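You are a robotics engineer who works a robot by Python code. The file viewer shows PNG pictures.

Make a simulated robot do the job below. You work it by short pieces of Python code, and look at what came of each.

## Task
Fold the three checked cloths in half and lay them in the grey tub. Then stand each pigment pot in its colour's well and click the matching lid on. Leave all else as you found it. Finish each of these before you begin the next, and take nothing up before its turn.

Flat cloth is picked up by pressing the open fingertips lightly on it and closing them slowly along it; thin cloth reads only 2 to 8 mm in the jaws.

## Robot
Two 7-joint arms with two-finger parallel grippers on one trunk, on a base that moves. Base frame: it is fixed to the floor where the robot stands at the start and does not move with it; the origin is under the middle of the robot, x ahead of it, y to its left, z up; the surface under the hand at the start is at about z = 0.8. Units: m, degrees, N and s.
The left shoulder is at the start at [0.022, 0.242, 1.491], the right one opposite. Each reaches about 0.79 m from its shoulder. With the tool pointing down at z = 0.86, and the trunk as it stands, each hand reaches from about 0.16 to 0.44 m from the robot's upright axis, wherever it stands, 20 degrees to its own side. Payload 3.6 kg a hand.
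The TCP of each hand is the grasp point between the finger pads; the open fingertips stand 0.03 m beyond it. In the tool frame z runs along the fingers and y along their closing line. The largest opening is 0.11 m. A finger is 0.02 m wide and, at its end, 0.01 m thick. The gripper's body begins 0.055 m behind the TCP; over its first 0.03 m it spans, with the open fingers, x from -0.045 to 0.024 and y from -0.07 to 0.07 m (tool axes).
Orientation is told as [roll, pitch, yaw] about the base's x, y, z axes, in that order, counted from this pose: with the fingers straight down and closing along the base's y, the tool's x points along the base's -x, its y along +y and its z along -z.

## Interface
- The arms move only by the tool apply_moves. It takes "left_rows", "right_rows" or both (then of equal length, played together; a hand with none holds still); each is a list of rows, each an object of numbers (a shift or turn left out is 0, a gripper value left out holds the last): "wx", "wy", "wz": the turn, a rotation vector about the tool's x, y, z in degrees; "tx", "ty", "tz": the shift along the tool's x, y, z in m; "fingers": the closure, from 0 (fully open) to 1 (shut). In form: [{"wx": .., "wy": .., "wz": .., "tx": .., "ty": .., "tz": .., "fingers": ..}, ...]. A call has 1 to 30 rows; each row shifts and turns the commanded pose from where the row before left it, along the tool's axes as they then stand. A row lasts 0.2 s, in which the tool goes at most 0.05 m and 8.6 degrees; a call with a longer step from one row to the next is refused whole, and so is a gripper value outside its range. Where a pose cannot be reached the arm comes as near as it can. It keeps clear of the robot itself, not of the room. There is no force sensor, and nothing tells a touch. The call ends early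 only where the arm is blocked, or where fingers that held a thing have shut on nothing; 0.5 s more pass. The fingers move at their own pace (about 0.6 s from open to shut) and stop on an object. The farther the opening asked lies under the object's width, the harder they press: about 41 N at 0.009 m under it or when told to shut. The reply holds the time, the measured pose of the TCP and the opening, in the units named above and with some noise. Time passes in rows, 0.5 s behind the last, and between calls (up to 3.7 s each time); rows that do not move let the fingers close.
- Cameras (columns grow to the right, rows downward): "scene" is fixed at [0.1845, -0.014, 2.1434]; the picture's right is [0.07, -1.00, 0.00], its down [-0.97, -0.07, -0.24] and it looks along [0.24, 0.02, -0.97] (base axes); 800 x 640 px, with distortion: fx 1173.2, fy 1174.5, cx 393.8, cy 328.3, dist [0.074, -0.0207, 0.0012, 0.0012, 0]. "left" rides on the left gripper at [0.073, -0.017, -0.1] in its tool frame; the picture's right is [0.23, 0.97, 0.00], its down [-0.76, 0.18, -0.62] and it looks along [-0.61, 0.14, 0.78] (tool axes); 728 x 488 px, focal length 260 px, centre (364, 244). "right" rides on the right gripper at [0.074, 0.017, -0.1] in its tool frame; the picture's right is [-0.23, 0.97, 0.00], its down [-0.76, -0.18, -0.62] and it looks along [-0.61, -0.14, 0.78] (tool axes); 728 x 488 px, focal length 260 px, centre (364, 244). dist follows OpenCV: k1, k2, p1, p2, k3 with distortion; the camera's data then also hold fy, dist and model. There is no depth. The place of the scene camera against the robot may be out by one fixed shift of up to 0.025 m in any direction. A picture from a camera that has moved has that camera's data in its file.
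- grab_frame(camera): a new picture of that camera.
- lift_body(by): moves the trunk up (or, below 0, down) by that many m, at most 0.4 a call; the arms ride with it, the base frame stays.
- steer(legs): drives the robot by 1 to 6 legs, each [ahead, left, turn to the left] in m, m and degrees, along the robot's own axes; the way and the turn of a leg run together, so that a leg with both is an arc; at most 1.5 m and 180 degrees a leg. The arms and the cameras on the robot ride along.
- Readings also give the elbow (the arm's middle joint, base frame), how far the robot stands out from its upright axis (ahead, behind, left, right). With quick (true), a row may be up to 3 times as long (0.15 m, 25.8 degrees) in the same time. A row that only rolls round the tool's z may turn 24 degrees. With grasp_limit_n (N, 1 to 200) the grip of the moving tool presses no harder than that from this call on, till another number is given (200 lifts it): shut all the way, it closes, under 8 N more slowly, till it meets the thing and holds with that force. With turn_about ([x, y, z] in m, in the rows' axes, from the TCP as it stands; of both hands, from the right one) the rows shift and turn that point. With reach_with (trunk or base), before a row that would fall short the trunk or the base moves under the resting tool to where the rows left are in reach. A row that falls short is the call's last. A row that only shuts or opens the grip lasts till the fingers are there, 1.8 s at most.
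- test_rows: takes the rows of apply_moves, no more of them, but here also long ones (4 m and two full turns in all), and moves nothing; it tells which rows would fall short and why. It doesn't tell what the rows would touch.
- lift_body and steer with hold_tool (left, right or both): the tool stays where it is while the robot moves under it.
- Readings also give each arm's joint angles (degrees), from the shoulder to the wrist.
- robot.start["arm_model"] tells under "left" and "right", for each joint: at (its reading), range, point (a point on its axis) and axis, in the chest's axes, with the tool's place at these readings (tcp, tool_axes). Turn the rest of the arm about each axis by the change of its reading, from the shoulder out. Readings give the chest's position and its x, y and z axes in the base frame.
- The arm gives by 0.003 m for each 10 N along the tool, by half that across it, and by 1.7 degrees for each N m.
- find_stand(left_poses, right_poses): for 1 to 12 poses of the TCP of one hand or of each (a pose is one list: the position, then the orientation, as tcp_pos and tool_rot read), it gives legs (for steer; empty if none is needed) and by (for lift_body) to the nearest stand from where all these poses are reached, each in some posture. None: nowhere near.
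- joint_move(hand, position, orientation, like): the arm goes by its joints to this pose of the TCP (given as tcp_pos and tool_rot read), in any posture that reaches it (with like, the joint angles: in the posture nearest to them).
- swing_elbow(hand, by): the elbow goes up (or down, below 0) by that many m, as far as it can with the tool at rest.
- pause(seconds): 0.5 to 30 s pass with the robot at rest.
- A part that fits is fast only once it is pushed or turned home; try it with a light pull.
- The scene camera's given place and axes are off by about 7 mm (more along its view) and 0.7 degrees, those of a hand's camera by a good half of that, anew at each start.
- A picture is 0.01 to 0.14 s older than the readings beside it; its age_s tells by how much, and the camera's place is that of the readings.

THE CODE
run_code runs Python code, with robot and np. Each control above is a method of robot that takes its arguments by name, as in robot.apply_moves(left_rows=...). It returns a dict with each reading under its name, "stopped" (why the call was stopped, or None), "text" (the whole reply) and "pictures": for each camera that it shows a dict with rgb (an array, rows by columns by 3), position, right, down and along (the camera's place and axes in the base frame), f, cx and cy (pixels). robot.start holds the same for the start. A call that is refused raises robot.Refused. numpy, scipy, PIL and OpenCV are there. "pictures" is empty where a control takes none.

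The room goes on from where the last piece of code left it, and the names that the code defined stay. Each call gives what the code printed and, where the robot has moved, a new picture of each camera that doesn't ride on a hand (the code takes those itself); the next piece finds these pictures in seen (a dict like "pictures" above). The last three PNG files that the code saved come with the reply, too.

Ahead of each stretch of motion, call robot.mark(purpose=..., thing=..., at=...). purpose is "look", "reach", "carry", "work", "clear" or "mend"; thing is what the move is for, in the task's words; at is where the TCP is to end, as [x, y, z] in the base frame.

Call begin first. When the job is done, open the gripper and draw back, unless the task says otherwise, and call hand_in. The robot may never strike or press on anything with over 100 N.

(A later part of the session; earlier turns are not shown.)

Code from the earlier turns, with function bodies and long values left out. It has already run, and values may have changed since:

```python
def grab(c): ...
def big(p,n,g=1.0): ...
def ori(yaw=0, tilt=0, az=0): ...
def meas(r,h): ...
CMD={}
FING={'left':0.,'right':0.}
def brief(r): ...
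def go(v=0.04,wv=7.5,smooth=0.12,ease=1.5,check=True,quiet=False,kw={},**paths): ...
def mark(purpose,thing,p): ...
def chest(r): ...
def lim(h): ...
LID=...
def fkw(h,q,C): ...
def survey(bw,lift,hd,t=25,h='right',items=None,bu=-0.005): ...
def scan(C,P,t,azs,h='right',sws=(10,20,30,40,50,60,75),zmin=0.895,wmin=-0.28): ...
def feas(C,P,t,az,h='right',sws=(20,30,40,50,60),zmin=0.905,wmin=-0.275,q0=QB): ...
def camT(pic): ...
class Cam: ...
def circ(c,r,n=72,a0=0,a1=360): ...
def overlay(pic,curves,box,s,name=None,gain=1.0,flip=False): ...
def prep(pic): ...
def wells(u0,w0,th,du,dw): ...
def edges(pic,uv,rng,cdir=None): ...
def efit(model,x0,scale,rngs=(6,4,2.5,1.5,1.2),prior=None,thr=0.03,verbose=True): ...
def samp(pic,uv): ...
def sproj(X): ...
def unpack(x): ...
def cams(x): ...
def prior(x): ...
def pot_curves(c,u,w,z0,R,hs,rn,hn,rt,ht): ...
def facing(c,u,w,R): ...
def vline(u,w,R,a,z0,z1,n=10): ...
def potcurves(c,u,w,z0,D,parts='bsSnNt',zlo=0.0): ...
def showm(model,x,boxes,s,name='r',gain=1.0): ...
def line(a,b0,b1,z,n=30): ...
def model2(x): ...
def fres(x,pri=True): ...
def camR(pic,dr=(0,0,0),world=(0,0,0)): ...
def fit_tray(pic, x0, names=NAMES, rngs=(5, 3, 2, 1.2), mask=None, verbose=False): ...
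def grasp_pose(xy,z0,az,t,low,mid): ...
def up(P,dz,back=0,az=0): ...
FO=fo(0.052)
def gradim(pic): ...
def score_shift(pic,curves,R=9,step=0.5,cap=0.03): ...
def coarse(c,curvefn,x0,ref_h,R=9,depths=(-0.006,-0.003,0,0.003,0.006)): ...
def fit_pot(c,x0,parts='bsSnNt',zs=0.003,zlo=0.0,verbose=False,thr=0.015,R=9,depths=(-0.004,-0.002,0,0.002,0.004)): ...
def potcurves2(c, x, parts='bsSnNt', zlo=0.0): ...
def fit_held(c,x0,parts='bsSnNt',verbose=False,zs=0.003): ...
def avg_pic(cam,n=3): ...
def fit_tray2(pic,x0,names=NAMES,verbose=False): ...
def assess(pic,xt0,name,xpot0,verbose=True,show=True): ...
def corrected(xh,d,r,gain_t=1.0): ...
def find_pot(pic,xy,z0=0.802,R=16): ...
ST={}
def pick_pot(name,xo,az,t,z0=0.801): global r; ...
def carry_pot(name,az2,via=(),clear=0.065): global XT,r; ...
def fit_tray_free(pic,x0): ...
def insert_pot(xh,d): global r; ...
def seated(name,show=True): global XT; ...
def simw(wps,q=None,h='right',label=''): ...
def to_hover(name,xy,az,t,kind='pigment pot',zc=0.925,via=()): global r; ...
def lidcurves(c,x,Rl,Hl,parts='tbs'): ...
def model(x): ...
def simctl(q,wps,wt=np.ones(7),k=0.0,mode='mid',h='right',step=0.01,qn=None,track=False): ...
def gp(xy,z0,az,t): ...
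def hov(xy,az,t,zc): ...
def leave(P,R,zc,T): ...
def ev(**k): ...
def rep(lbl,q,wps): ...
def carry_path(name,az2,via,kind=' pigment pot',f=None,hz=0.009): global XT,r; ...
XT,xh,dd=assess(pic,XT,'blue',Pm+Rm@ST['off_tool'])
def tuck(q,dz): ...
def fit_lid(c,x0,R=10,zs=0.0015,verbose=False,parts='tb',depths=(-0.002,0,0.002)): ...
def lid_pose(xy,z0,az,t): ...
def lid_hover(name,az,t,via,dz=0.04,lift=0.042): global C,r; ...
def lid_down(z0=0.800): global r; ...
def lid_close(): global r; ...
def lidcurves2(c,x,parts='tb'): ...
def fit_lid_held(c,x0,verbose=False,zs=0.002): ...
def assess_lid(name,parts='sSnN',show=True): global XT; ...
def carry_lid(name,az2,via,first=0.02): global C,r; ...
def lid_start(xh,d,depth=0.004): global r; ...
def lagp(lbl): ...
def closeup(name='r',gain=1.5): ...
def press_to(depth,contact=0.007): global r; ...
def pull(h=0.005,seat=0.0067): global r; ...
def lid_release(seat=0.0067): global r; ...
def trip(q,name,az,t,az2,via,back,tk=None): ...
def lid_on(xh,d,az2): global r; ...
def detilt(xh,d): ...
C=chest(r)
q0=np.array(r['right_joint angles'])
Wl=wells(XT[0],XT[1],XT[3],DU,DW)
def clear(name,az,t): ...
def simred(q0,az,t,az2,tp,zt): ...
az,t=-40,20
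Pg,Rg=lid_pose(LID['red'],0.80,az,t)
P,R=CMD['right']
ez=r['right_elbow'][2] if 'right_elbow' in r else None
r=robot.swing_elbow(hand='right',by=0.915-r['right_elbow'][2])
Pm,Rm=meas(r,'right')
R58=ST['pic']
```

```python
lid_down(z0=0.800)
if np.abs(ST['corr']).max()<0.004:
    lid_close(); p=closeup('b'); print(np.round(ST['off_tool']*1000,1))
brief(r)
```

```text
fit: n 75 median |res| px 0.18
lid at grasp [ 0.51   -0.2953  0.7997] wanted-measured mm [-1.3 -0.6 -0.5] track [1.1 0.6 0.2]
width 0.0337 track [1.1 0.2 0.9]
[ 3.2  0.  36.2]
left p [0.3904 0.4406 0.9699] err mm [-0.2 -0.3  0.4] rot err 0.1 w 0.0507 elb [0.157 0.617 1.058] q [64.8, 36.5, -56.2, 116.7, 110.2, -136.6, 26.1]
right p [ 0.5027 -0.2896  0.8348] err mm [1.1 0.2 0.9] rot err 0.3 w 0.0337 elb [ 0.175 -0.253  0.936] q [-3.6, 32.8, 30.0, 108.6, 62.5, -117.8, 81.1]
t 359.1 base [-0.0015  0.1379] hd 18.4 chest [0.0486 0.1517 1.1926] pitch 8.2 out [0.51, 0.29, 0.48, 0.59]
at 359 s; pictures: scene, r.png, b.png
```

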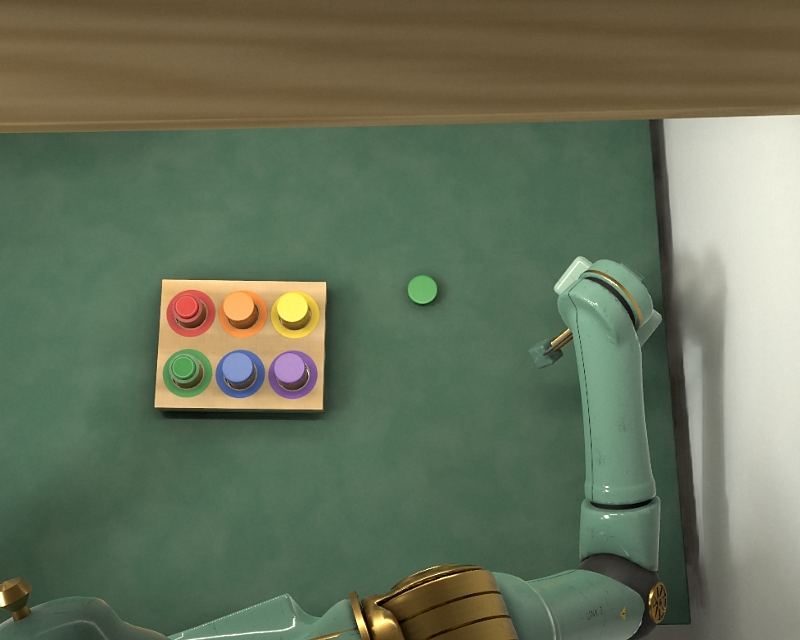

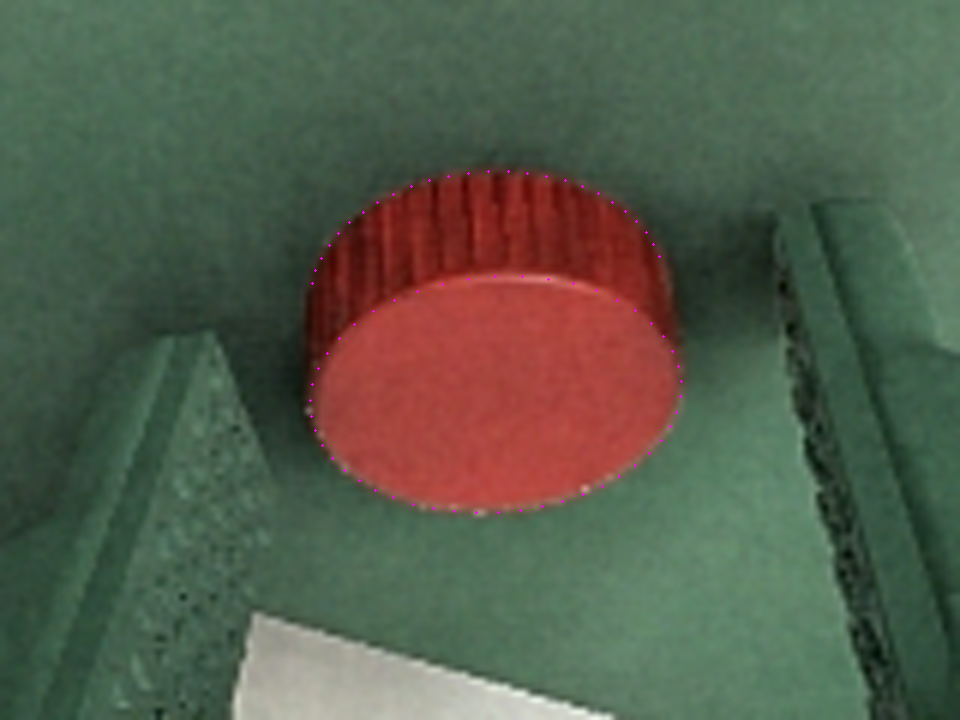

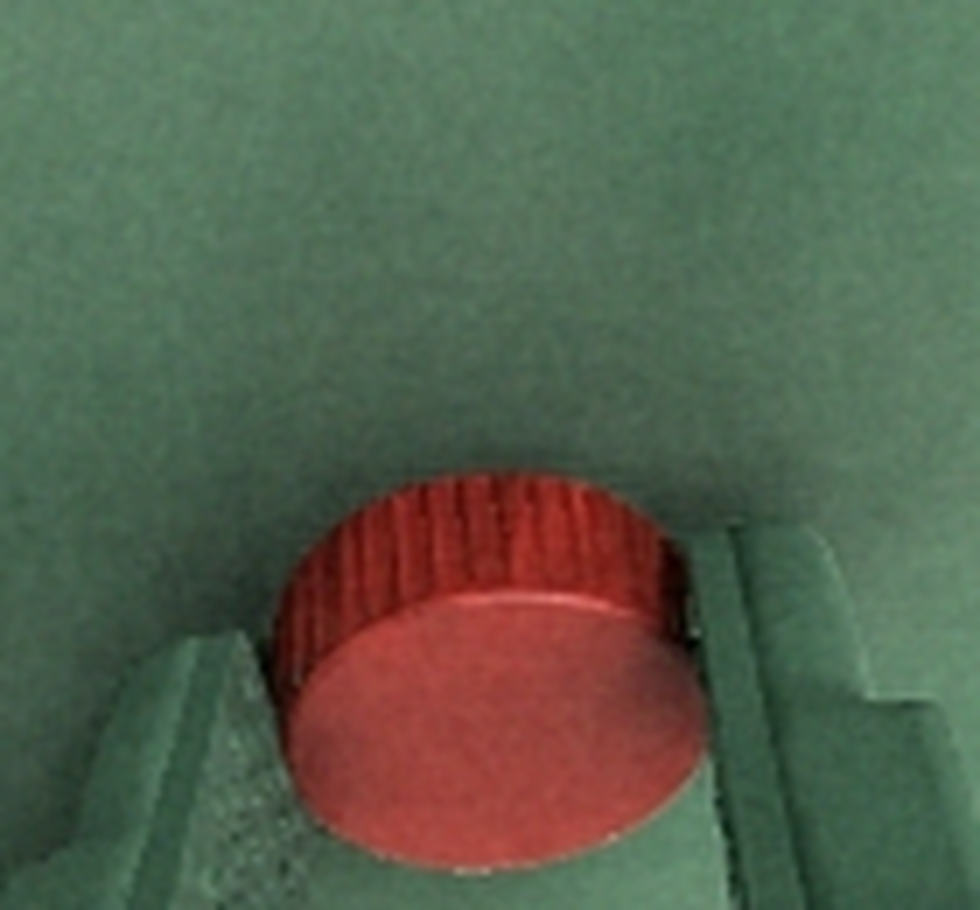

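```python
C=chest(r); q0=np.array(r['right_joint angles']); t=20
for az2 in (15,25,35):
    Pw,Rw=lid_pose(Wl['red'],0.849,az2,t)
    q=rep(f'red az2 {az2}',q0,[(up(ST['Pg'],0.02),ST['Rg']),(np.array([0.51,-0.15,0.885]),ori(-24,t,-24)),(np.array([0.505,0.0,0.912]),ori(0,t,0)),(np.array([0.497,0.14,0.912]),ori(az2*0.8,t,az2*0.8)),(up(Pw,0.02),Rw),(Pw,Rw)])
    for g in[(10,15,40),(0,15,35),(10,12,35)]:
        q2=trip(q,'green',*g,[(0.50,0.04,0.908,(az2+g[0])/2,g[1])],[(0.50,0.0,0.905,g[0]),(0.45,0.11,0.91,g[2]*0.8)])
xh,d=carry_lid('red',25,via=[(0.51,-0.15,0.885,-24),(0.505,0.0,0.912,0),(0.497,0.14,0.912,20)])
```

```text
red az2 15: elbow min w -0.255 z 0.927 | end [ 0.354 -0.083  0.959] q4 108 q6 -133 sw 41
green lid: elbow min w -0.292 z 0.962 | end [ 0.26  -0.283  0.991] q4 115 q6 -105 sw 60
  to pot: elbow min w -0.288 z 0.953 | end [ 0.346 -0.101  0.953] q4 118 q6 -135 sw 42
green lid: elbow min w -0.290 z 0.962 | end [ 0.267 -0.282  0.994] q4 115 q6 -107 sw 61
  to pot: elbow min w -0.287 z 0.957 | end [ 0.351 -0.1    0.957] q4 117 q6 -136 sw 43
green lid: elbow min w -0.285 z 0.962 | end [ 0.267 -0.277  0.988] q4 113 q6 -110 sw 59
  to pot: elbow min w -0.281 z 0.967 | end [ 0.361 -0.096  0.967] q4 115 q6 -136 sw 46
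red az2 25: elbow min w -0.255 z 0.927 | end [ 0.343 -0.086  0.949] q4 109 q6 -130 sw 37
green lid: elbow min w -0.278 z 0.952 | end [ 0.251 -0.268  0.971] q4 115 q6 -110 sw 54
  to pot: elbow min w -0.273 z 0.952 | end [ 0.344 -0.1    0.952] q4 118 q6 -136 sw 41
green lid: elbow min w -0.278 z 0.952 | end [ 0.258 -0.269  0.976] q4 115 q6 -112 sw 55
  to pot: elbow min w -0.274 z 0.957 | end [ 0.35  -0.099  0.957] q4 117 q6 -136 sw 43
green lid: elbow min w -0.275 z 0.952 | end [ 0.261 -0.265  0.974] q4 113 q6 -114 sw 54
  to pot: elbow min w -0.271 z 0.966 | end [ 0.361 -0.096  0.966] q4 115 q6 -137 sw 45
red az2 35: elbow min w -0.255 z 0.927 | end [ 0.336 -0.089  0.944] q4 109 q6 -127 sw 35
green lid: elbow min w -0.268 z 0.947 | end [ 0.245 -0.258  0.96 ] q4 115 q6 -113 sw 50
  to pot: elbow min w -0.263 z 0.951 | end [ 0.344 -0.099  0.951] q4 118 q6 -136 sw 41
green lid: elbow min w -0.269 z 0.947 | end [ 0.252 -0.26   0.965] q4 115 q6 -115 sw 52
  to pot: elbow min w -0.264 z 0.956 | end [ 0.35  -0.099  0.956] q4 117 q6 -136 sw 43
green lid: elbow min w -0.269 z 0.947 | end [ 0.257 -0.258  0.966] q4 113 q6 -116 sw 51
  to pot: elbow min w -0.264 z 0.966 | end [ 0.36  -0.096  0.966] q4 115 q6 -137 sw 45
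sim elbow -0.255 0.927 [  43.   18.  -44.  110.   76. -134.   93.] Ph [0.4952 0.1913 0.8983]
left p [0.3904 0.4407 0.9698] err mm [-0.2 -0.2  0.3] rot err 0.1 w 0.0507 elb [0.157 0.617 1.058] q [65.0, 36.5, -56.2, 116.7, 110.4, -136.7, 26.3]
right p [0.4954 0.191  0.8983] err mm [ 0.2 -0.3 -0. ] rot err 0.2 w 0.0337 elb [ 0.343 -0.079  0.948] q [41.9, 16.5, -41.9, 110.2, 75.1, -135.5, 92.5]
t 363.1 base [-0.0015  0.1379] hd 18.4 chest [0.049  0.1521 1.1923] pitch 8.2 out [0.51, 0.29, 0.48, 0.38]
fit: n 173 median |res| px 0.27
fit: n 75 median |res| px 0.19
fit: n 83 median |res| px 0.24
tray [ 0.4676  0.1358  0.8276 -0.0352 -0.0033 -0.003 ] pot-well mm [0.4 0.6] lid [0.5046 0.1954 0.8639] tilt [-1.3 -0.8] pot top - lid bottom mm [ 0.5 -0.3 -6.2] in hand [ 2.2 -0.  35.8]
at 363 s; pictures: scene, r.png
```

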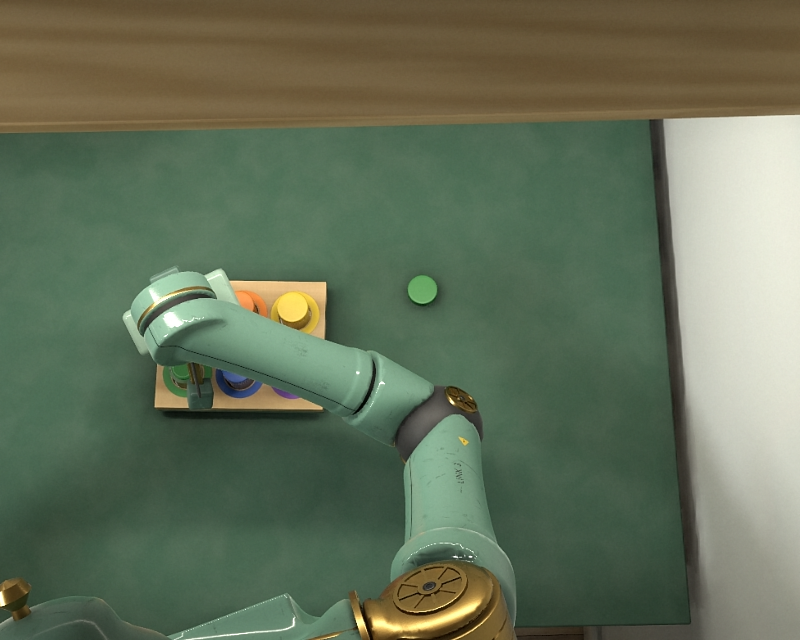

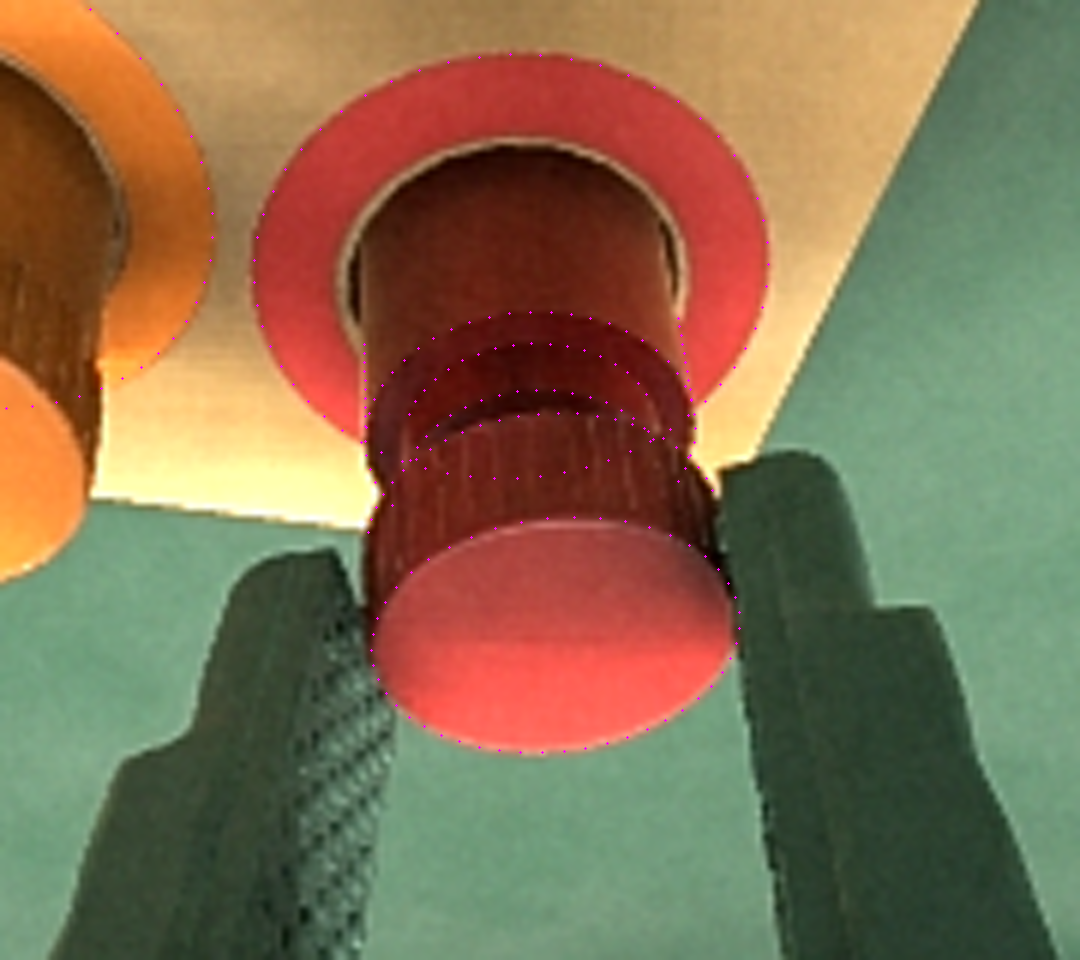

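```python
ok=lid_on(xh,d,25); print(ok)
```

```text
half on: lag mm [ 0.5 -0.4  0.7] depth 3.3 rot err 0.2 width 0.0337
press 16: lag mm [-1.6 -0.5  9.2] depth 7.3 rot err 0.8 width 0.0337
pull: lag mm [ 0.3 -0.2  0.6] depth 0.9 rot err 0.2 width 0.0337
True
at 366 s; pictures: scene, r.png
```

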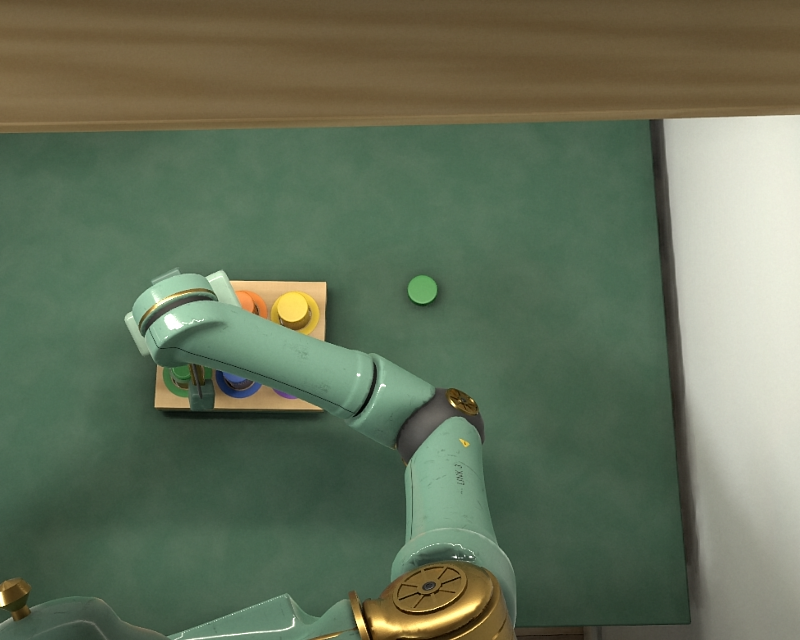

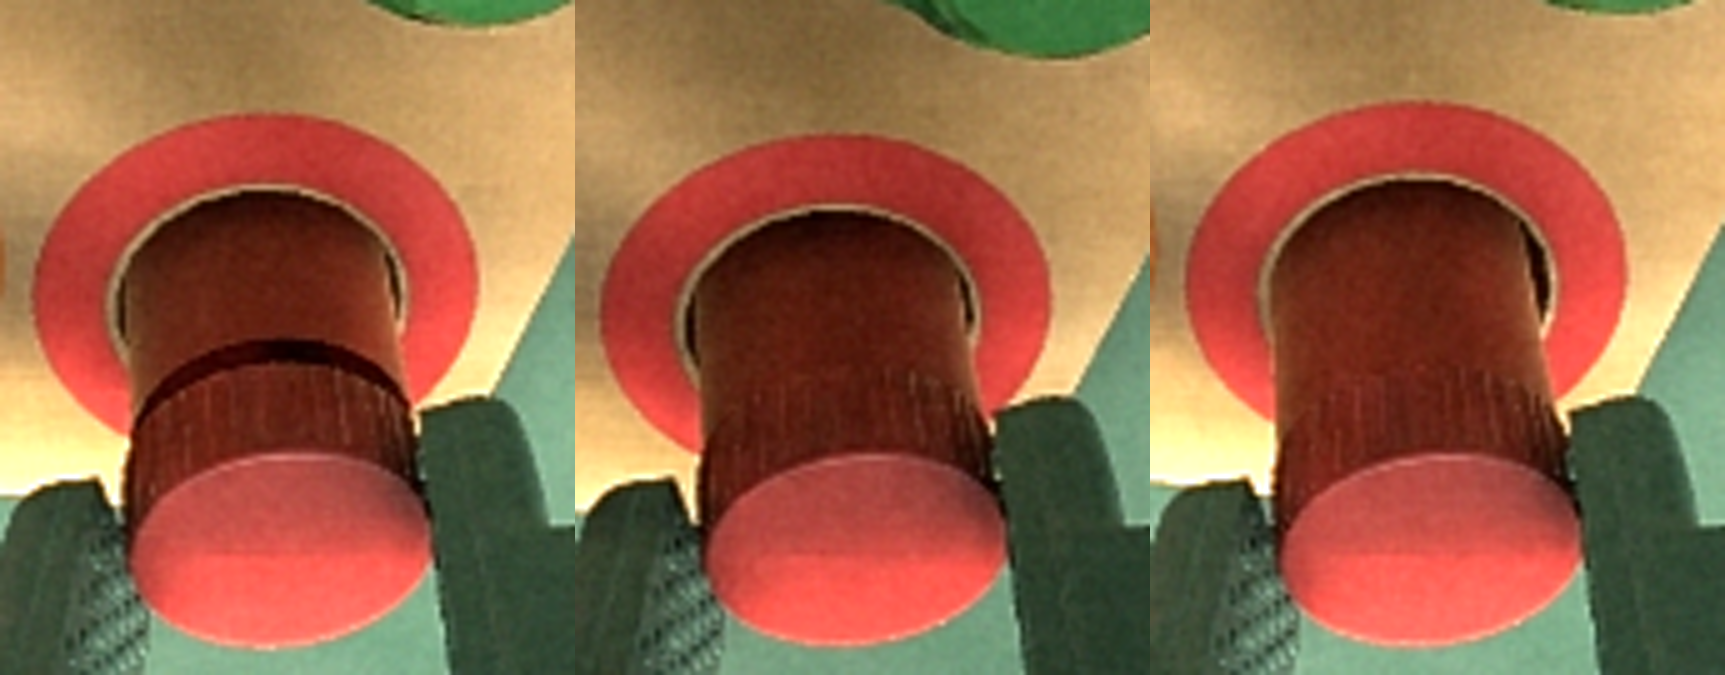

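```python
lid_release(ST['seat']); p=closeup('b')
xl=lid_hover('green',10,15,via=[(0.50,0.04,0.908,18,15)],dz=0.04,lift=0.025)
```

```text
set down: lag mm [-0.2 -0.8  1.5] depth 6.2 rot err 0.3 width 0.0337
sim elbow -0.28 0.948
left p [0.3905 0.4405 0.9699] err mm [-0.1 -0.4  0.4] rot err 0.1 w 0.0507 elb [0.157 0.618 1.058] q [65.0, 36.5, -56.2, 116.7, 110.3, -136.7, 26.2]
right p [ 0.516  -0.0804  0.8765] err mm [ 1.1 -0.3  1.1] rot err 0.2 w 0.0507 elb [ 0.256 -0.266  0.971] q [12.5, 45.2, -4.7, 120.5, 84.3, -123.1, 74.7]
t 370.7 base [-0.0015  0.1379] hd 18.4 chest [0.0488 0.1519 1.1923] pitch 8.2 out [0.51, 0.29, 0.48, 0.54]
fit: n 75 median |res| px 0.10
green lid [ 0.5287 -0.0753  0.8001]
at 371 s; pictures: scene, b.png, r.png
```

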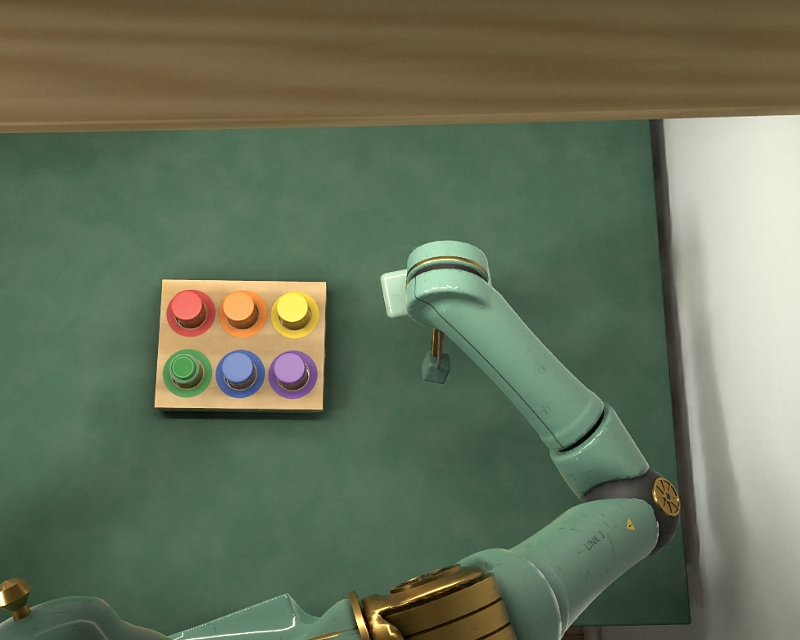

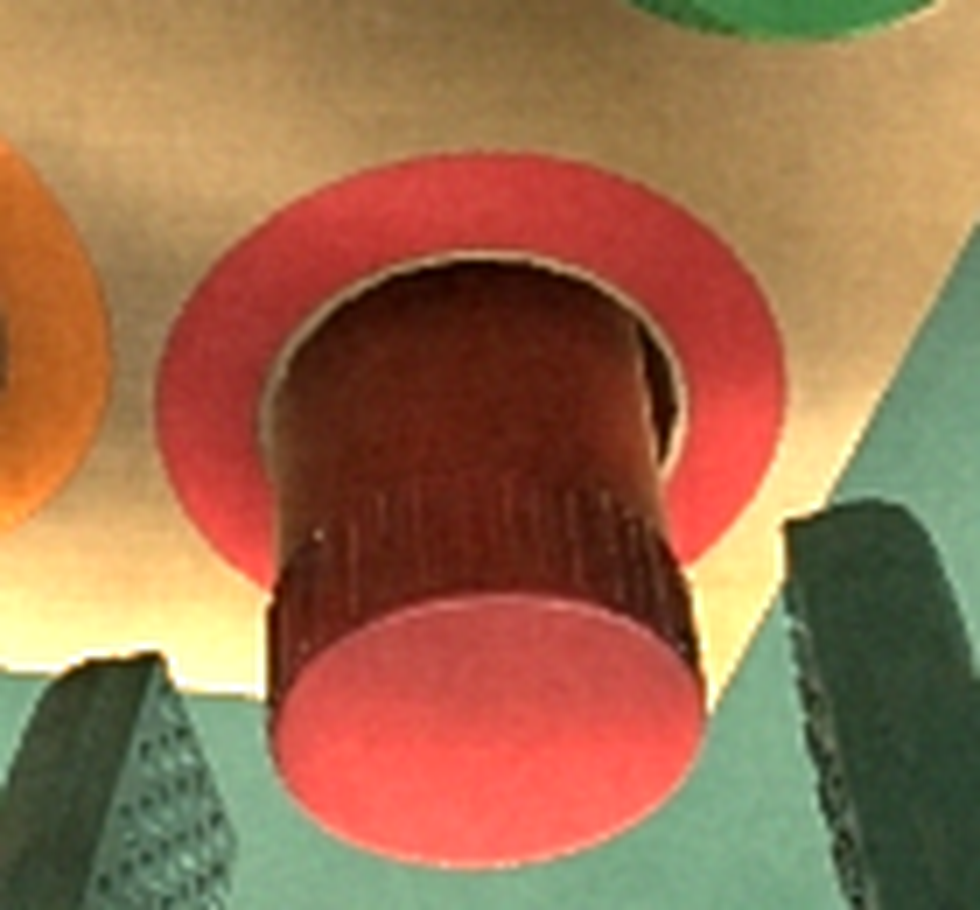

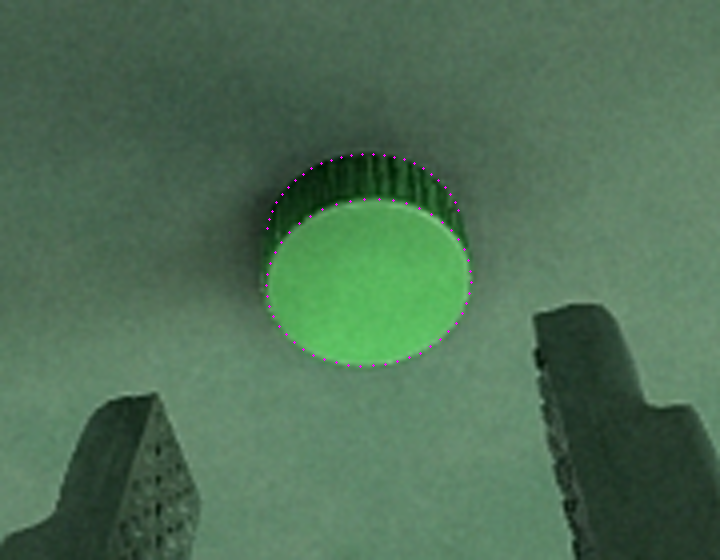

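```python
lid_down(z0=0.800)
if np.abs(ST['corr']).max()<0.004:
    lid_close(); p=closeup('b'); print(np.round(ST['off_tool']*1000,1))
brief(r)
```

```text
fit: n 73 median |res| px 0.17
lid at grasp [ 0.5284 -0.0754  0.7997] wanted-measured mm [-0.4  0.2 -1. ] track [ 0.1 -0.3  0.6]
width 0.0337 track [0.2 0.  1. ]
[ 2.6 -0.  35.3]
left p [0.3905 0.4405 0.9699] err mm [-0.1 -0.4  0.4] rot err 0.1 w 0.0507 elb [0.157 0.618 1.058] q [65.0, 36.5, -56.2, 116.7, 110.3, -136.6, 26.2]
right p [ 0.5217 -0.0763  0.8344] err mm [0.2 0.  1. ] rot err 0.4 w 0.0337 elb [ 0.243 -0.251  0.953] q [10.5, 40.8, -6.1, 115.3, 73.8, -115.1, 66.5]
t 373.0 base [-0.0015  0.1379] hd 18.4 chest [0.0487 0.1518 1.1923] pitch 8.2 out [0.51, 0.29, 0.48, 0.52]
at 373 s; pictures: scene, r.png, b.png
```

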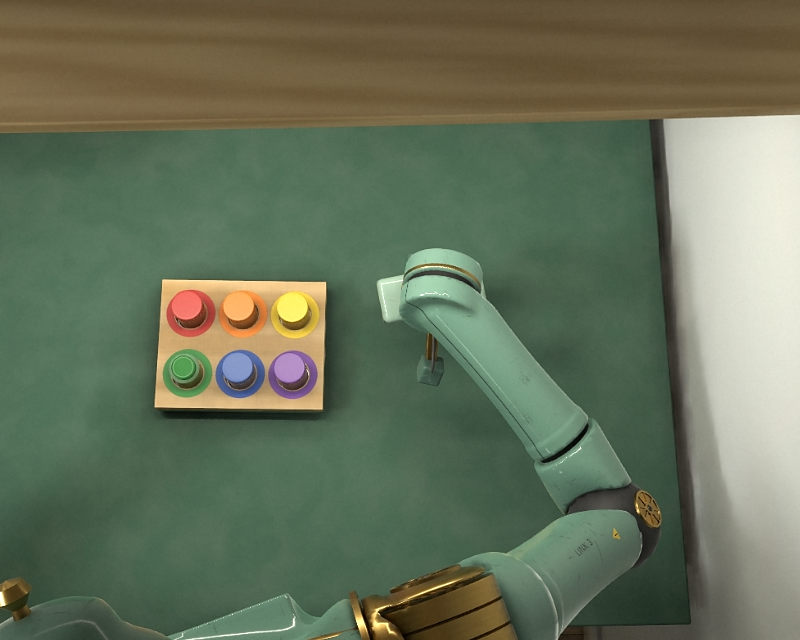

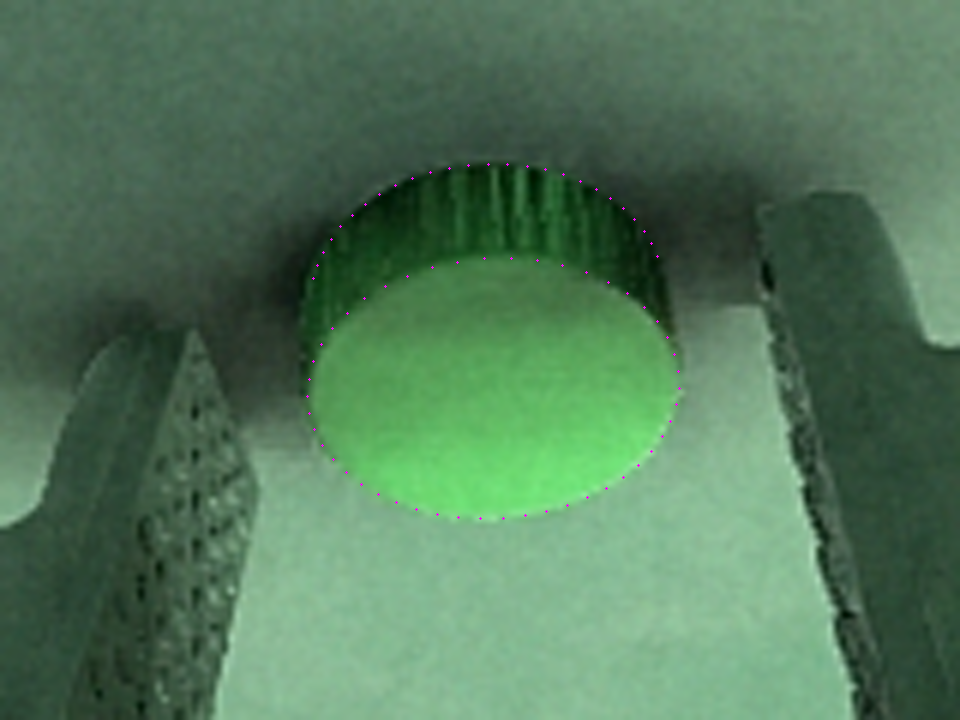

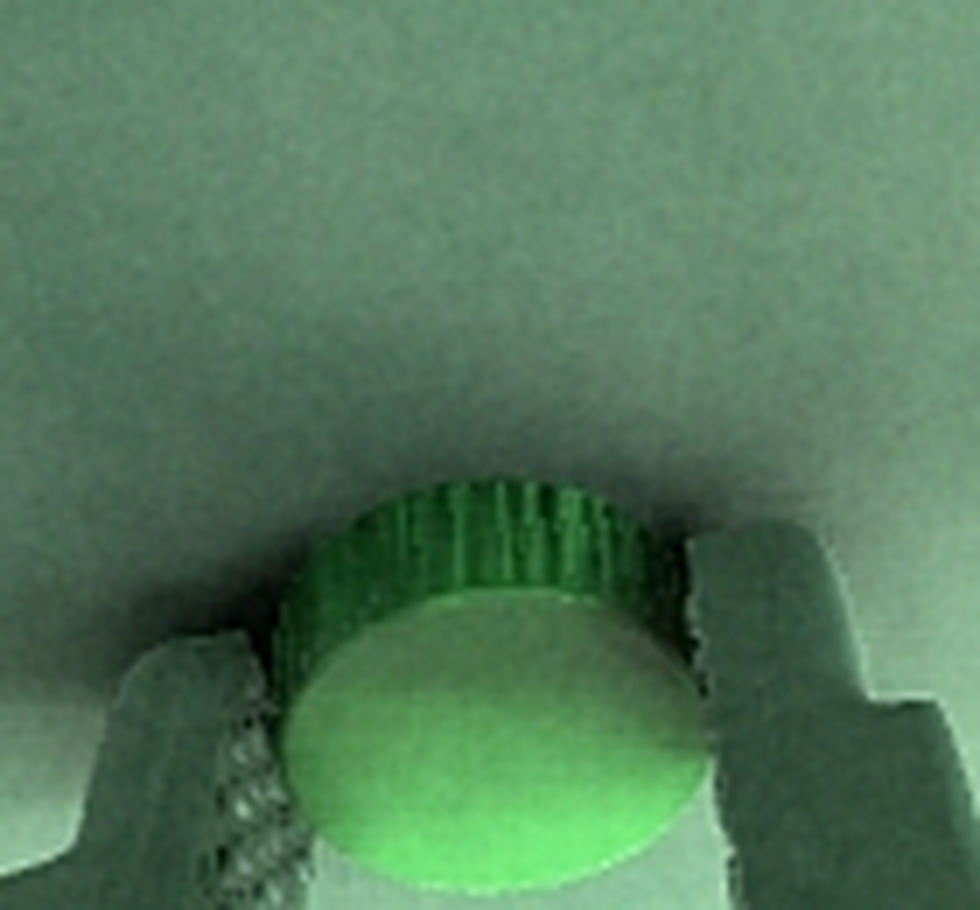

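```python
xh,d=carry_lid('green',40,via=[(0.498,-0.01,0.908,14),(0.445,0.135,0.912,34)])
```

```text
sim elbow -0.255 0.956 [  45.   22.  -52.  119.   89. -138.   95.] Ph [0.4296 0.1928 0.8994]
left p [0.3905 0.4406 0.9698] err mm [-0.1 -0.3  0.3] rot err 0.1 w 0.0507 elb [0.157 0.618 1.058] q [64.9, 36.5, -56.2, 116.7, 110.3, -136.6, 26.2]
right p [0.4298 0.1919 0.8998] err mm [ 0.2 -0.9  0.4] rot err 0.2 w 0.0337 elb [ 0.355 -0.1    0.96 ] q [44.6, 21.5, -51.1, 119.0, 89.5, -138.8, 95.1]
t 376.3 base [-0.0015  0.1379] hd 18.4 chest [0.0487 0.1519 1.1924] pitch 8.2 out [0.51, 0.29, 0.48, 0.41]
fit: n 230 median |res| px 0.27
fit: n 74 median |res| px 0.24
fit: n 87 median |res| px 0.26
tray [ 0.4669  0.138   0.8263 -0.0348  0.0059  0.0095] pot-well mm [1.1 0.2] lid [0.4328 0.197  0.8657] tilt [-0.8  1.7] pot top - lid bottom mm [ 2.3  2.4 -9.4] in hand [ 3.4  1.9 34.4]
at 376 s; pictures: scene, r.png
```

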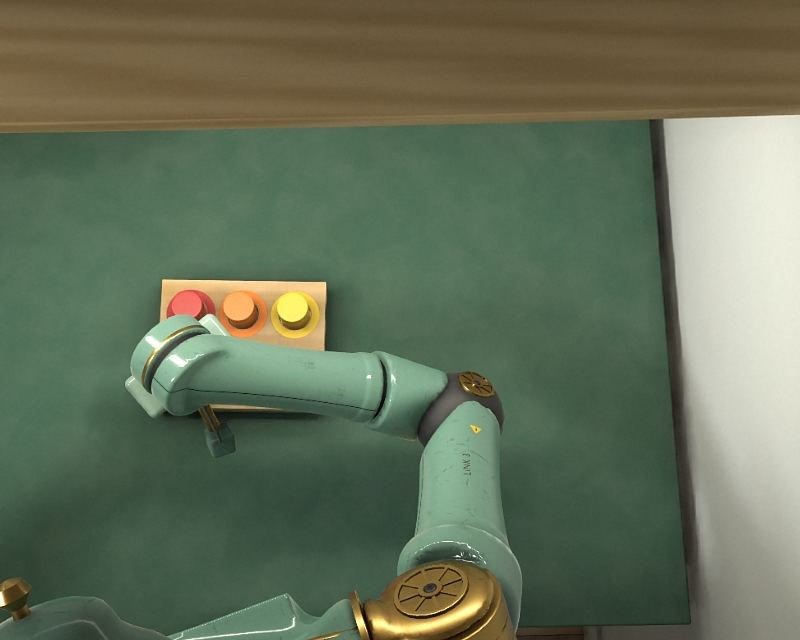

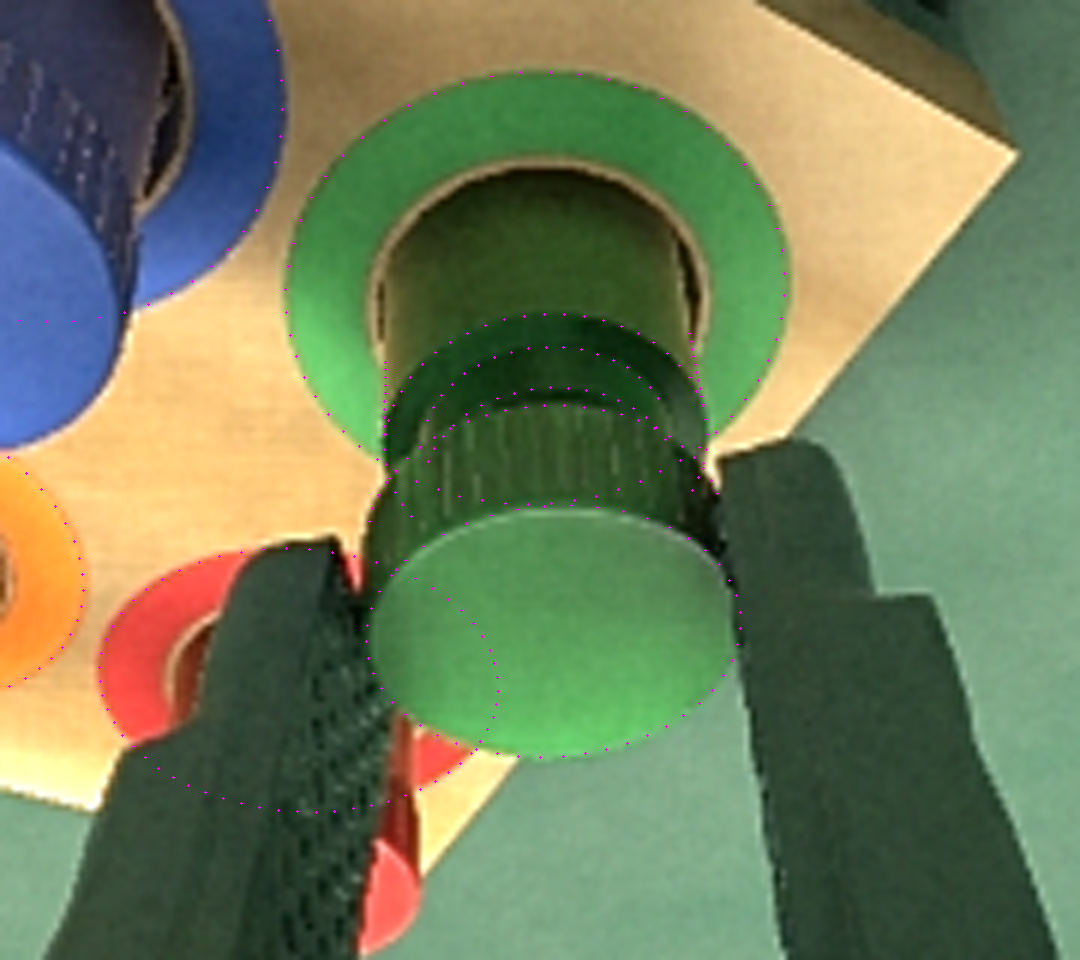

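```python
XTg=XT.copy()
for i in range(3):
    xh,d=assess_lid('green',show=(i==2))
    c=ST['c']; Pm,Rm=meas(r,'right'); print('  cam in tool',np.round(Rm.T@(c.p-Pm)*1000,1),' lid from cam (tool axes)',np.round(Rm.T@(xh[:3]-c.p)*1000,1))
ca=camR(ST['pic']); print('at grasp lid from cam',np.round(ST['Rg'].T@(ST['xa']-ca.p)*1000,1),'cam in tool',np.round(ST['Rg'].T@(ca.p-ST['Pg'])*1000,1))
```

```text
fit: n 230 median |res| px 0.29
fit: n 74 median |res| px 0.23
fit: n 88 median |res| px 0.28
tray [ 0.4669  0.138   0.8263 -0.035   0.0061  0.0093] pot-well mm [1.1 0.2] lid [0.4329 0.1971 0.8657] tilt [-0.7  1.5] pot top - lid bottom mm [ 2.1  2.3 -9.3] in hand [ 3.2  1.9 34.5]
  cam in tool [ 73.3  19.3 -98.3]  lid from cam (tool axes) [-70.  -17.4 132.7]
fit: n 230 median |res| px 0.28
fit: n 74 median |res| px 0.20
fit: n 84 median |res| px 0.24
tray [ 0.4669  0.138   0.8263 -0.0347  0.0059  0.0095] pot-well mm [1.1 0.2] lid [0.4329 0.1971 0.8657] tilt [-0.8  1.7] pot top - lid bottom mm [ 2.2  2.4 -9.3] in hand [ 3.3  1.9 34.5]
  cam in tool [ 73.3  19.3 -98.3]  lid from cam (tool axes) [-69.9 -17.4 132.7]
fit: n 232 median |res| px 0.28
fit: n 74 median |res| px 0.24
fit: n 89 median |res| px 0.25
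tray [ 0.4669  0.138   0.8263 -0.0348  0.0059  0.0096] pot-well mm [1.1 0.2] lid [0.4328 0.197  0.8657] tilt [-0.8  1.7] pot top - lid bottom mm [ 2.3  2.3 -9.4] in hand [ 3.4  1.9 34.4]
  cam in tool [ 73.3  19.3 -98.3]  lid from cam (tool axes) [-69.9 -17.4 132.6]
at grasp lid from cam [-69.9 -18.4 134.5] cam in tool [  71.9   18.1 -100.1]
at 376 s; pictures: r.png
```

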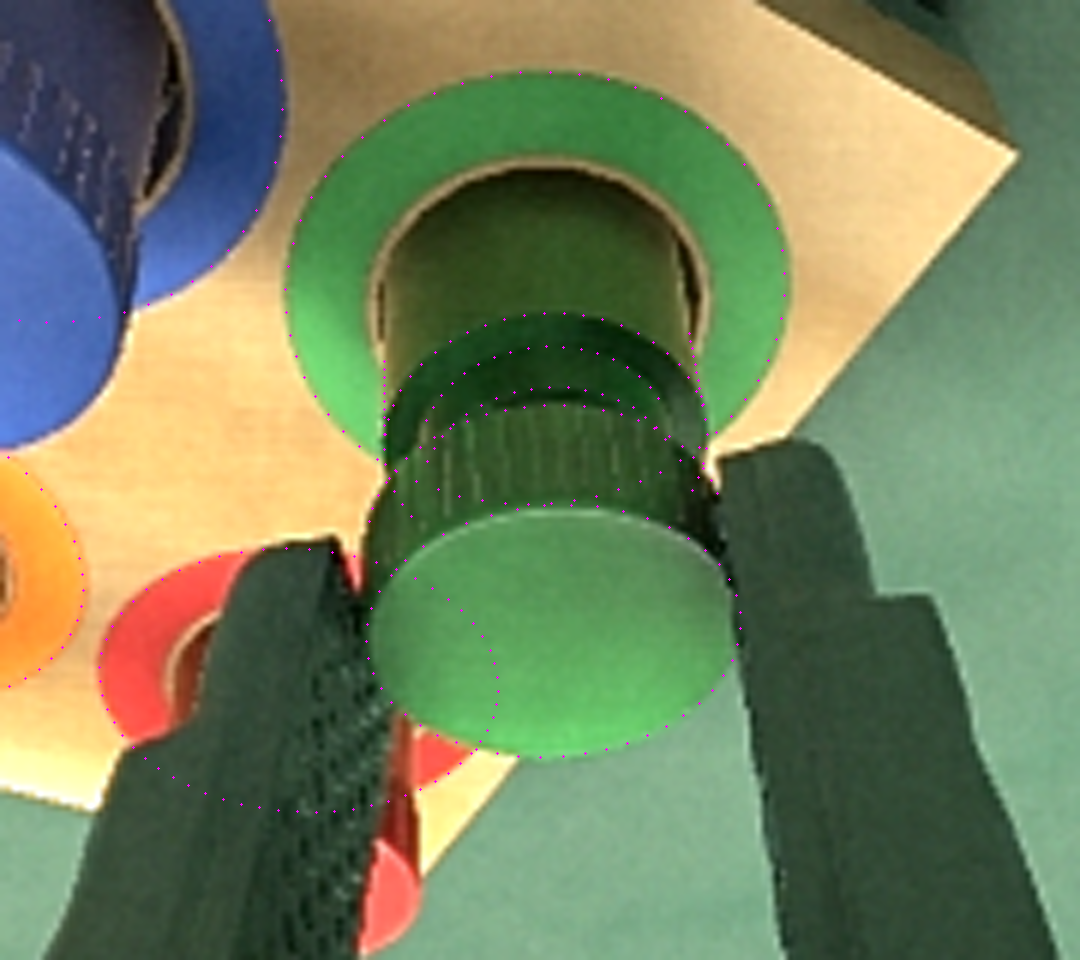

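```python
assert ST['name']=='green' and 0.030<r['right_width']<0.036
xh,d=assess_lid('green',show=False)
ray=xh[:3]-ST['c'].p; ray/=np.linalg.norm(ray)
d2=d-0.0008*ray; print(np.round(d2*1000,2)); assert np.abs(d2[:2]).max()<0.003 and -0.011<d2[2]<-0.006
ok=lid_on(xh,d2,40); print(ok)
```

```text
fit: n 230 median |res| px 0.27
fit: n 74 median |res| px 0.24
fit: n 87 median |res| px 0.30
tray [ 0.4668  0.138   0.8262 -0.0348  0.0059  0.01  ] pot-well mm [1.1 0.2] lid [0.4328 0.197  0.8657] tilt [-0.8  1.6] pot top - lid bottom mm [ 2.2  2.4 -9.4] in hand [ 3.4  1.9 34.4]
[ 1.77  2.14 -8.83]
half on: lag mm [ 0.5 -0.7 -0.1] depth 4.1 rot err 0.2 width 0.0337
press 16: lag mm [-1.1 -1.4 10. ] depth 6.5 rot err 0.5 width 0.0337
pull: lag mm [ 0.1 -0.3  0.5] depth 0.2 rot err 0.1 width 0.0337
True
at 380 s; pictures: scene, r.png
```

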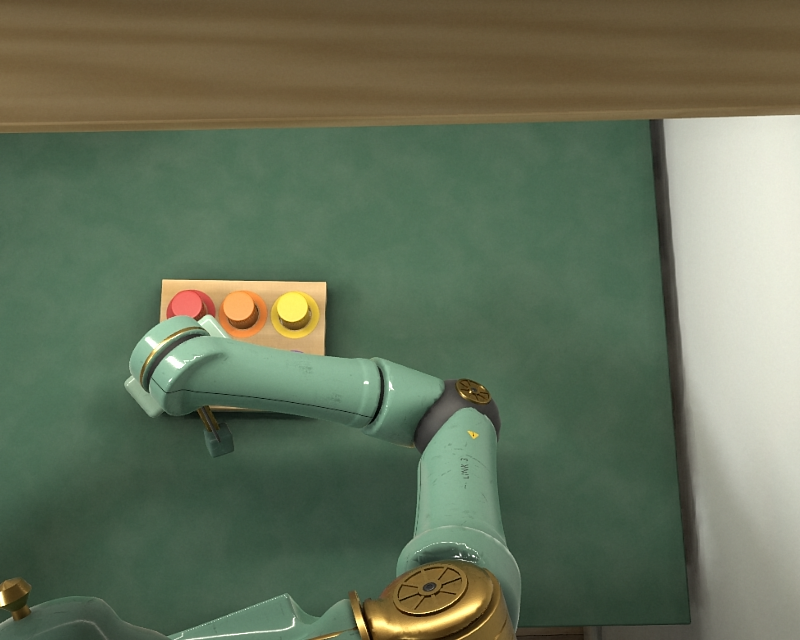

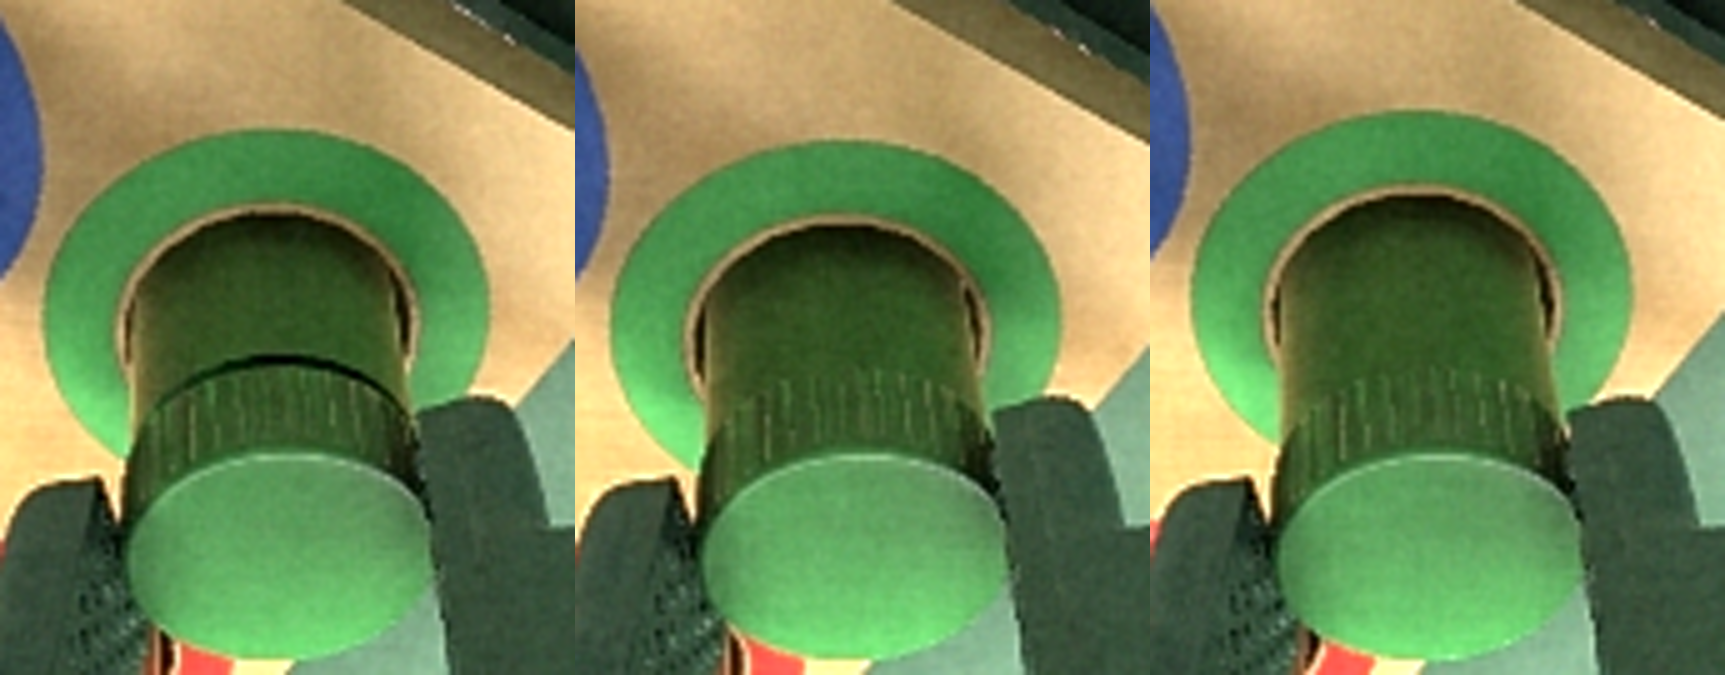

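```python
lid_release(ST['seat']); p=closeup('a'); brief(r)
C=chest(r); q0=np.array(r['right_joint angles']); P,R=CMD['right']
for end,az,t in[((0.46,-0.02,0.97),25,15),((0.46,0.0,0.96),30,15),((0.48,-0.03,0.95),25,10),((0.44,0.03,0.97),35,15),((0.48,-0.02,0.95),40,15)]:
    rep(f'{end} {az} {t}',q0,[(up(P,0.04),R),(np.array(end),ori(az,t,az))])
big(grab('left'),'b',1.1)
```

```text
set down: lag mm [ 0.  -0.3  1.1] depth 5.8 rot err 0.1 width 0.0337
left p [0.3904 0.4402 0.9697] err mm [-0.3 -0.7  0.2] rot err 0.1 w 0.0507 elb [0.158 0.617 1.058] q [65.0, 36.5, -56.2, 116.7, 110.4, -136.7, 26.3]
right p [0.4314 0.1933 0.8844] err mm [ 0.6 -1.2  0.7] rot err 0.1 w 0.0476 elb [ 0.344 -0.098  0.951] q [42.0, 20.6, -50.2, 117.3, 84.8, -136.4, 91.0]
t 380.7 base [-0.0015  0.1379] hd 18.4 chest [0.0488 0.1519 1.1921] pitch 8.2 out [0.51, 0.29, 0.48, 0.4]
(0.46, -0.02, 0.97) 25 15: elbow min w -0.298 z 0.958 | end [ 0.319 -0.298  1.062] q4 137 q6 -125 sw 66
(0.46, 0.0, 0.96) 30 15: elbow min w -0.280 z 0.958 | end [ 0.326 -0.28   1.043] q4 136 q6 -127 sw 63
(0.48, -0.03, 0.95) 25 10: elbow min w -0.290 z 0.958 | end [ 0.322 -0.29   1.054] q4 129 q6 -127 sw 65
(0.44, 0.03, 0.97) 35 15: elbow min w -0.260 z 0.958 | end [ 0.346 -0.26   1.043] q4 138 q6 -131 sw 62
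(0.48, -0.02, 0.95) 40 15: elbow min w -0.286 z 0.958 | end [ 0.307 -0.286  1.031] q4 131 q6 -124 sw 60
at 381 s; pictures: scene, a.png, b.png
```

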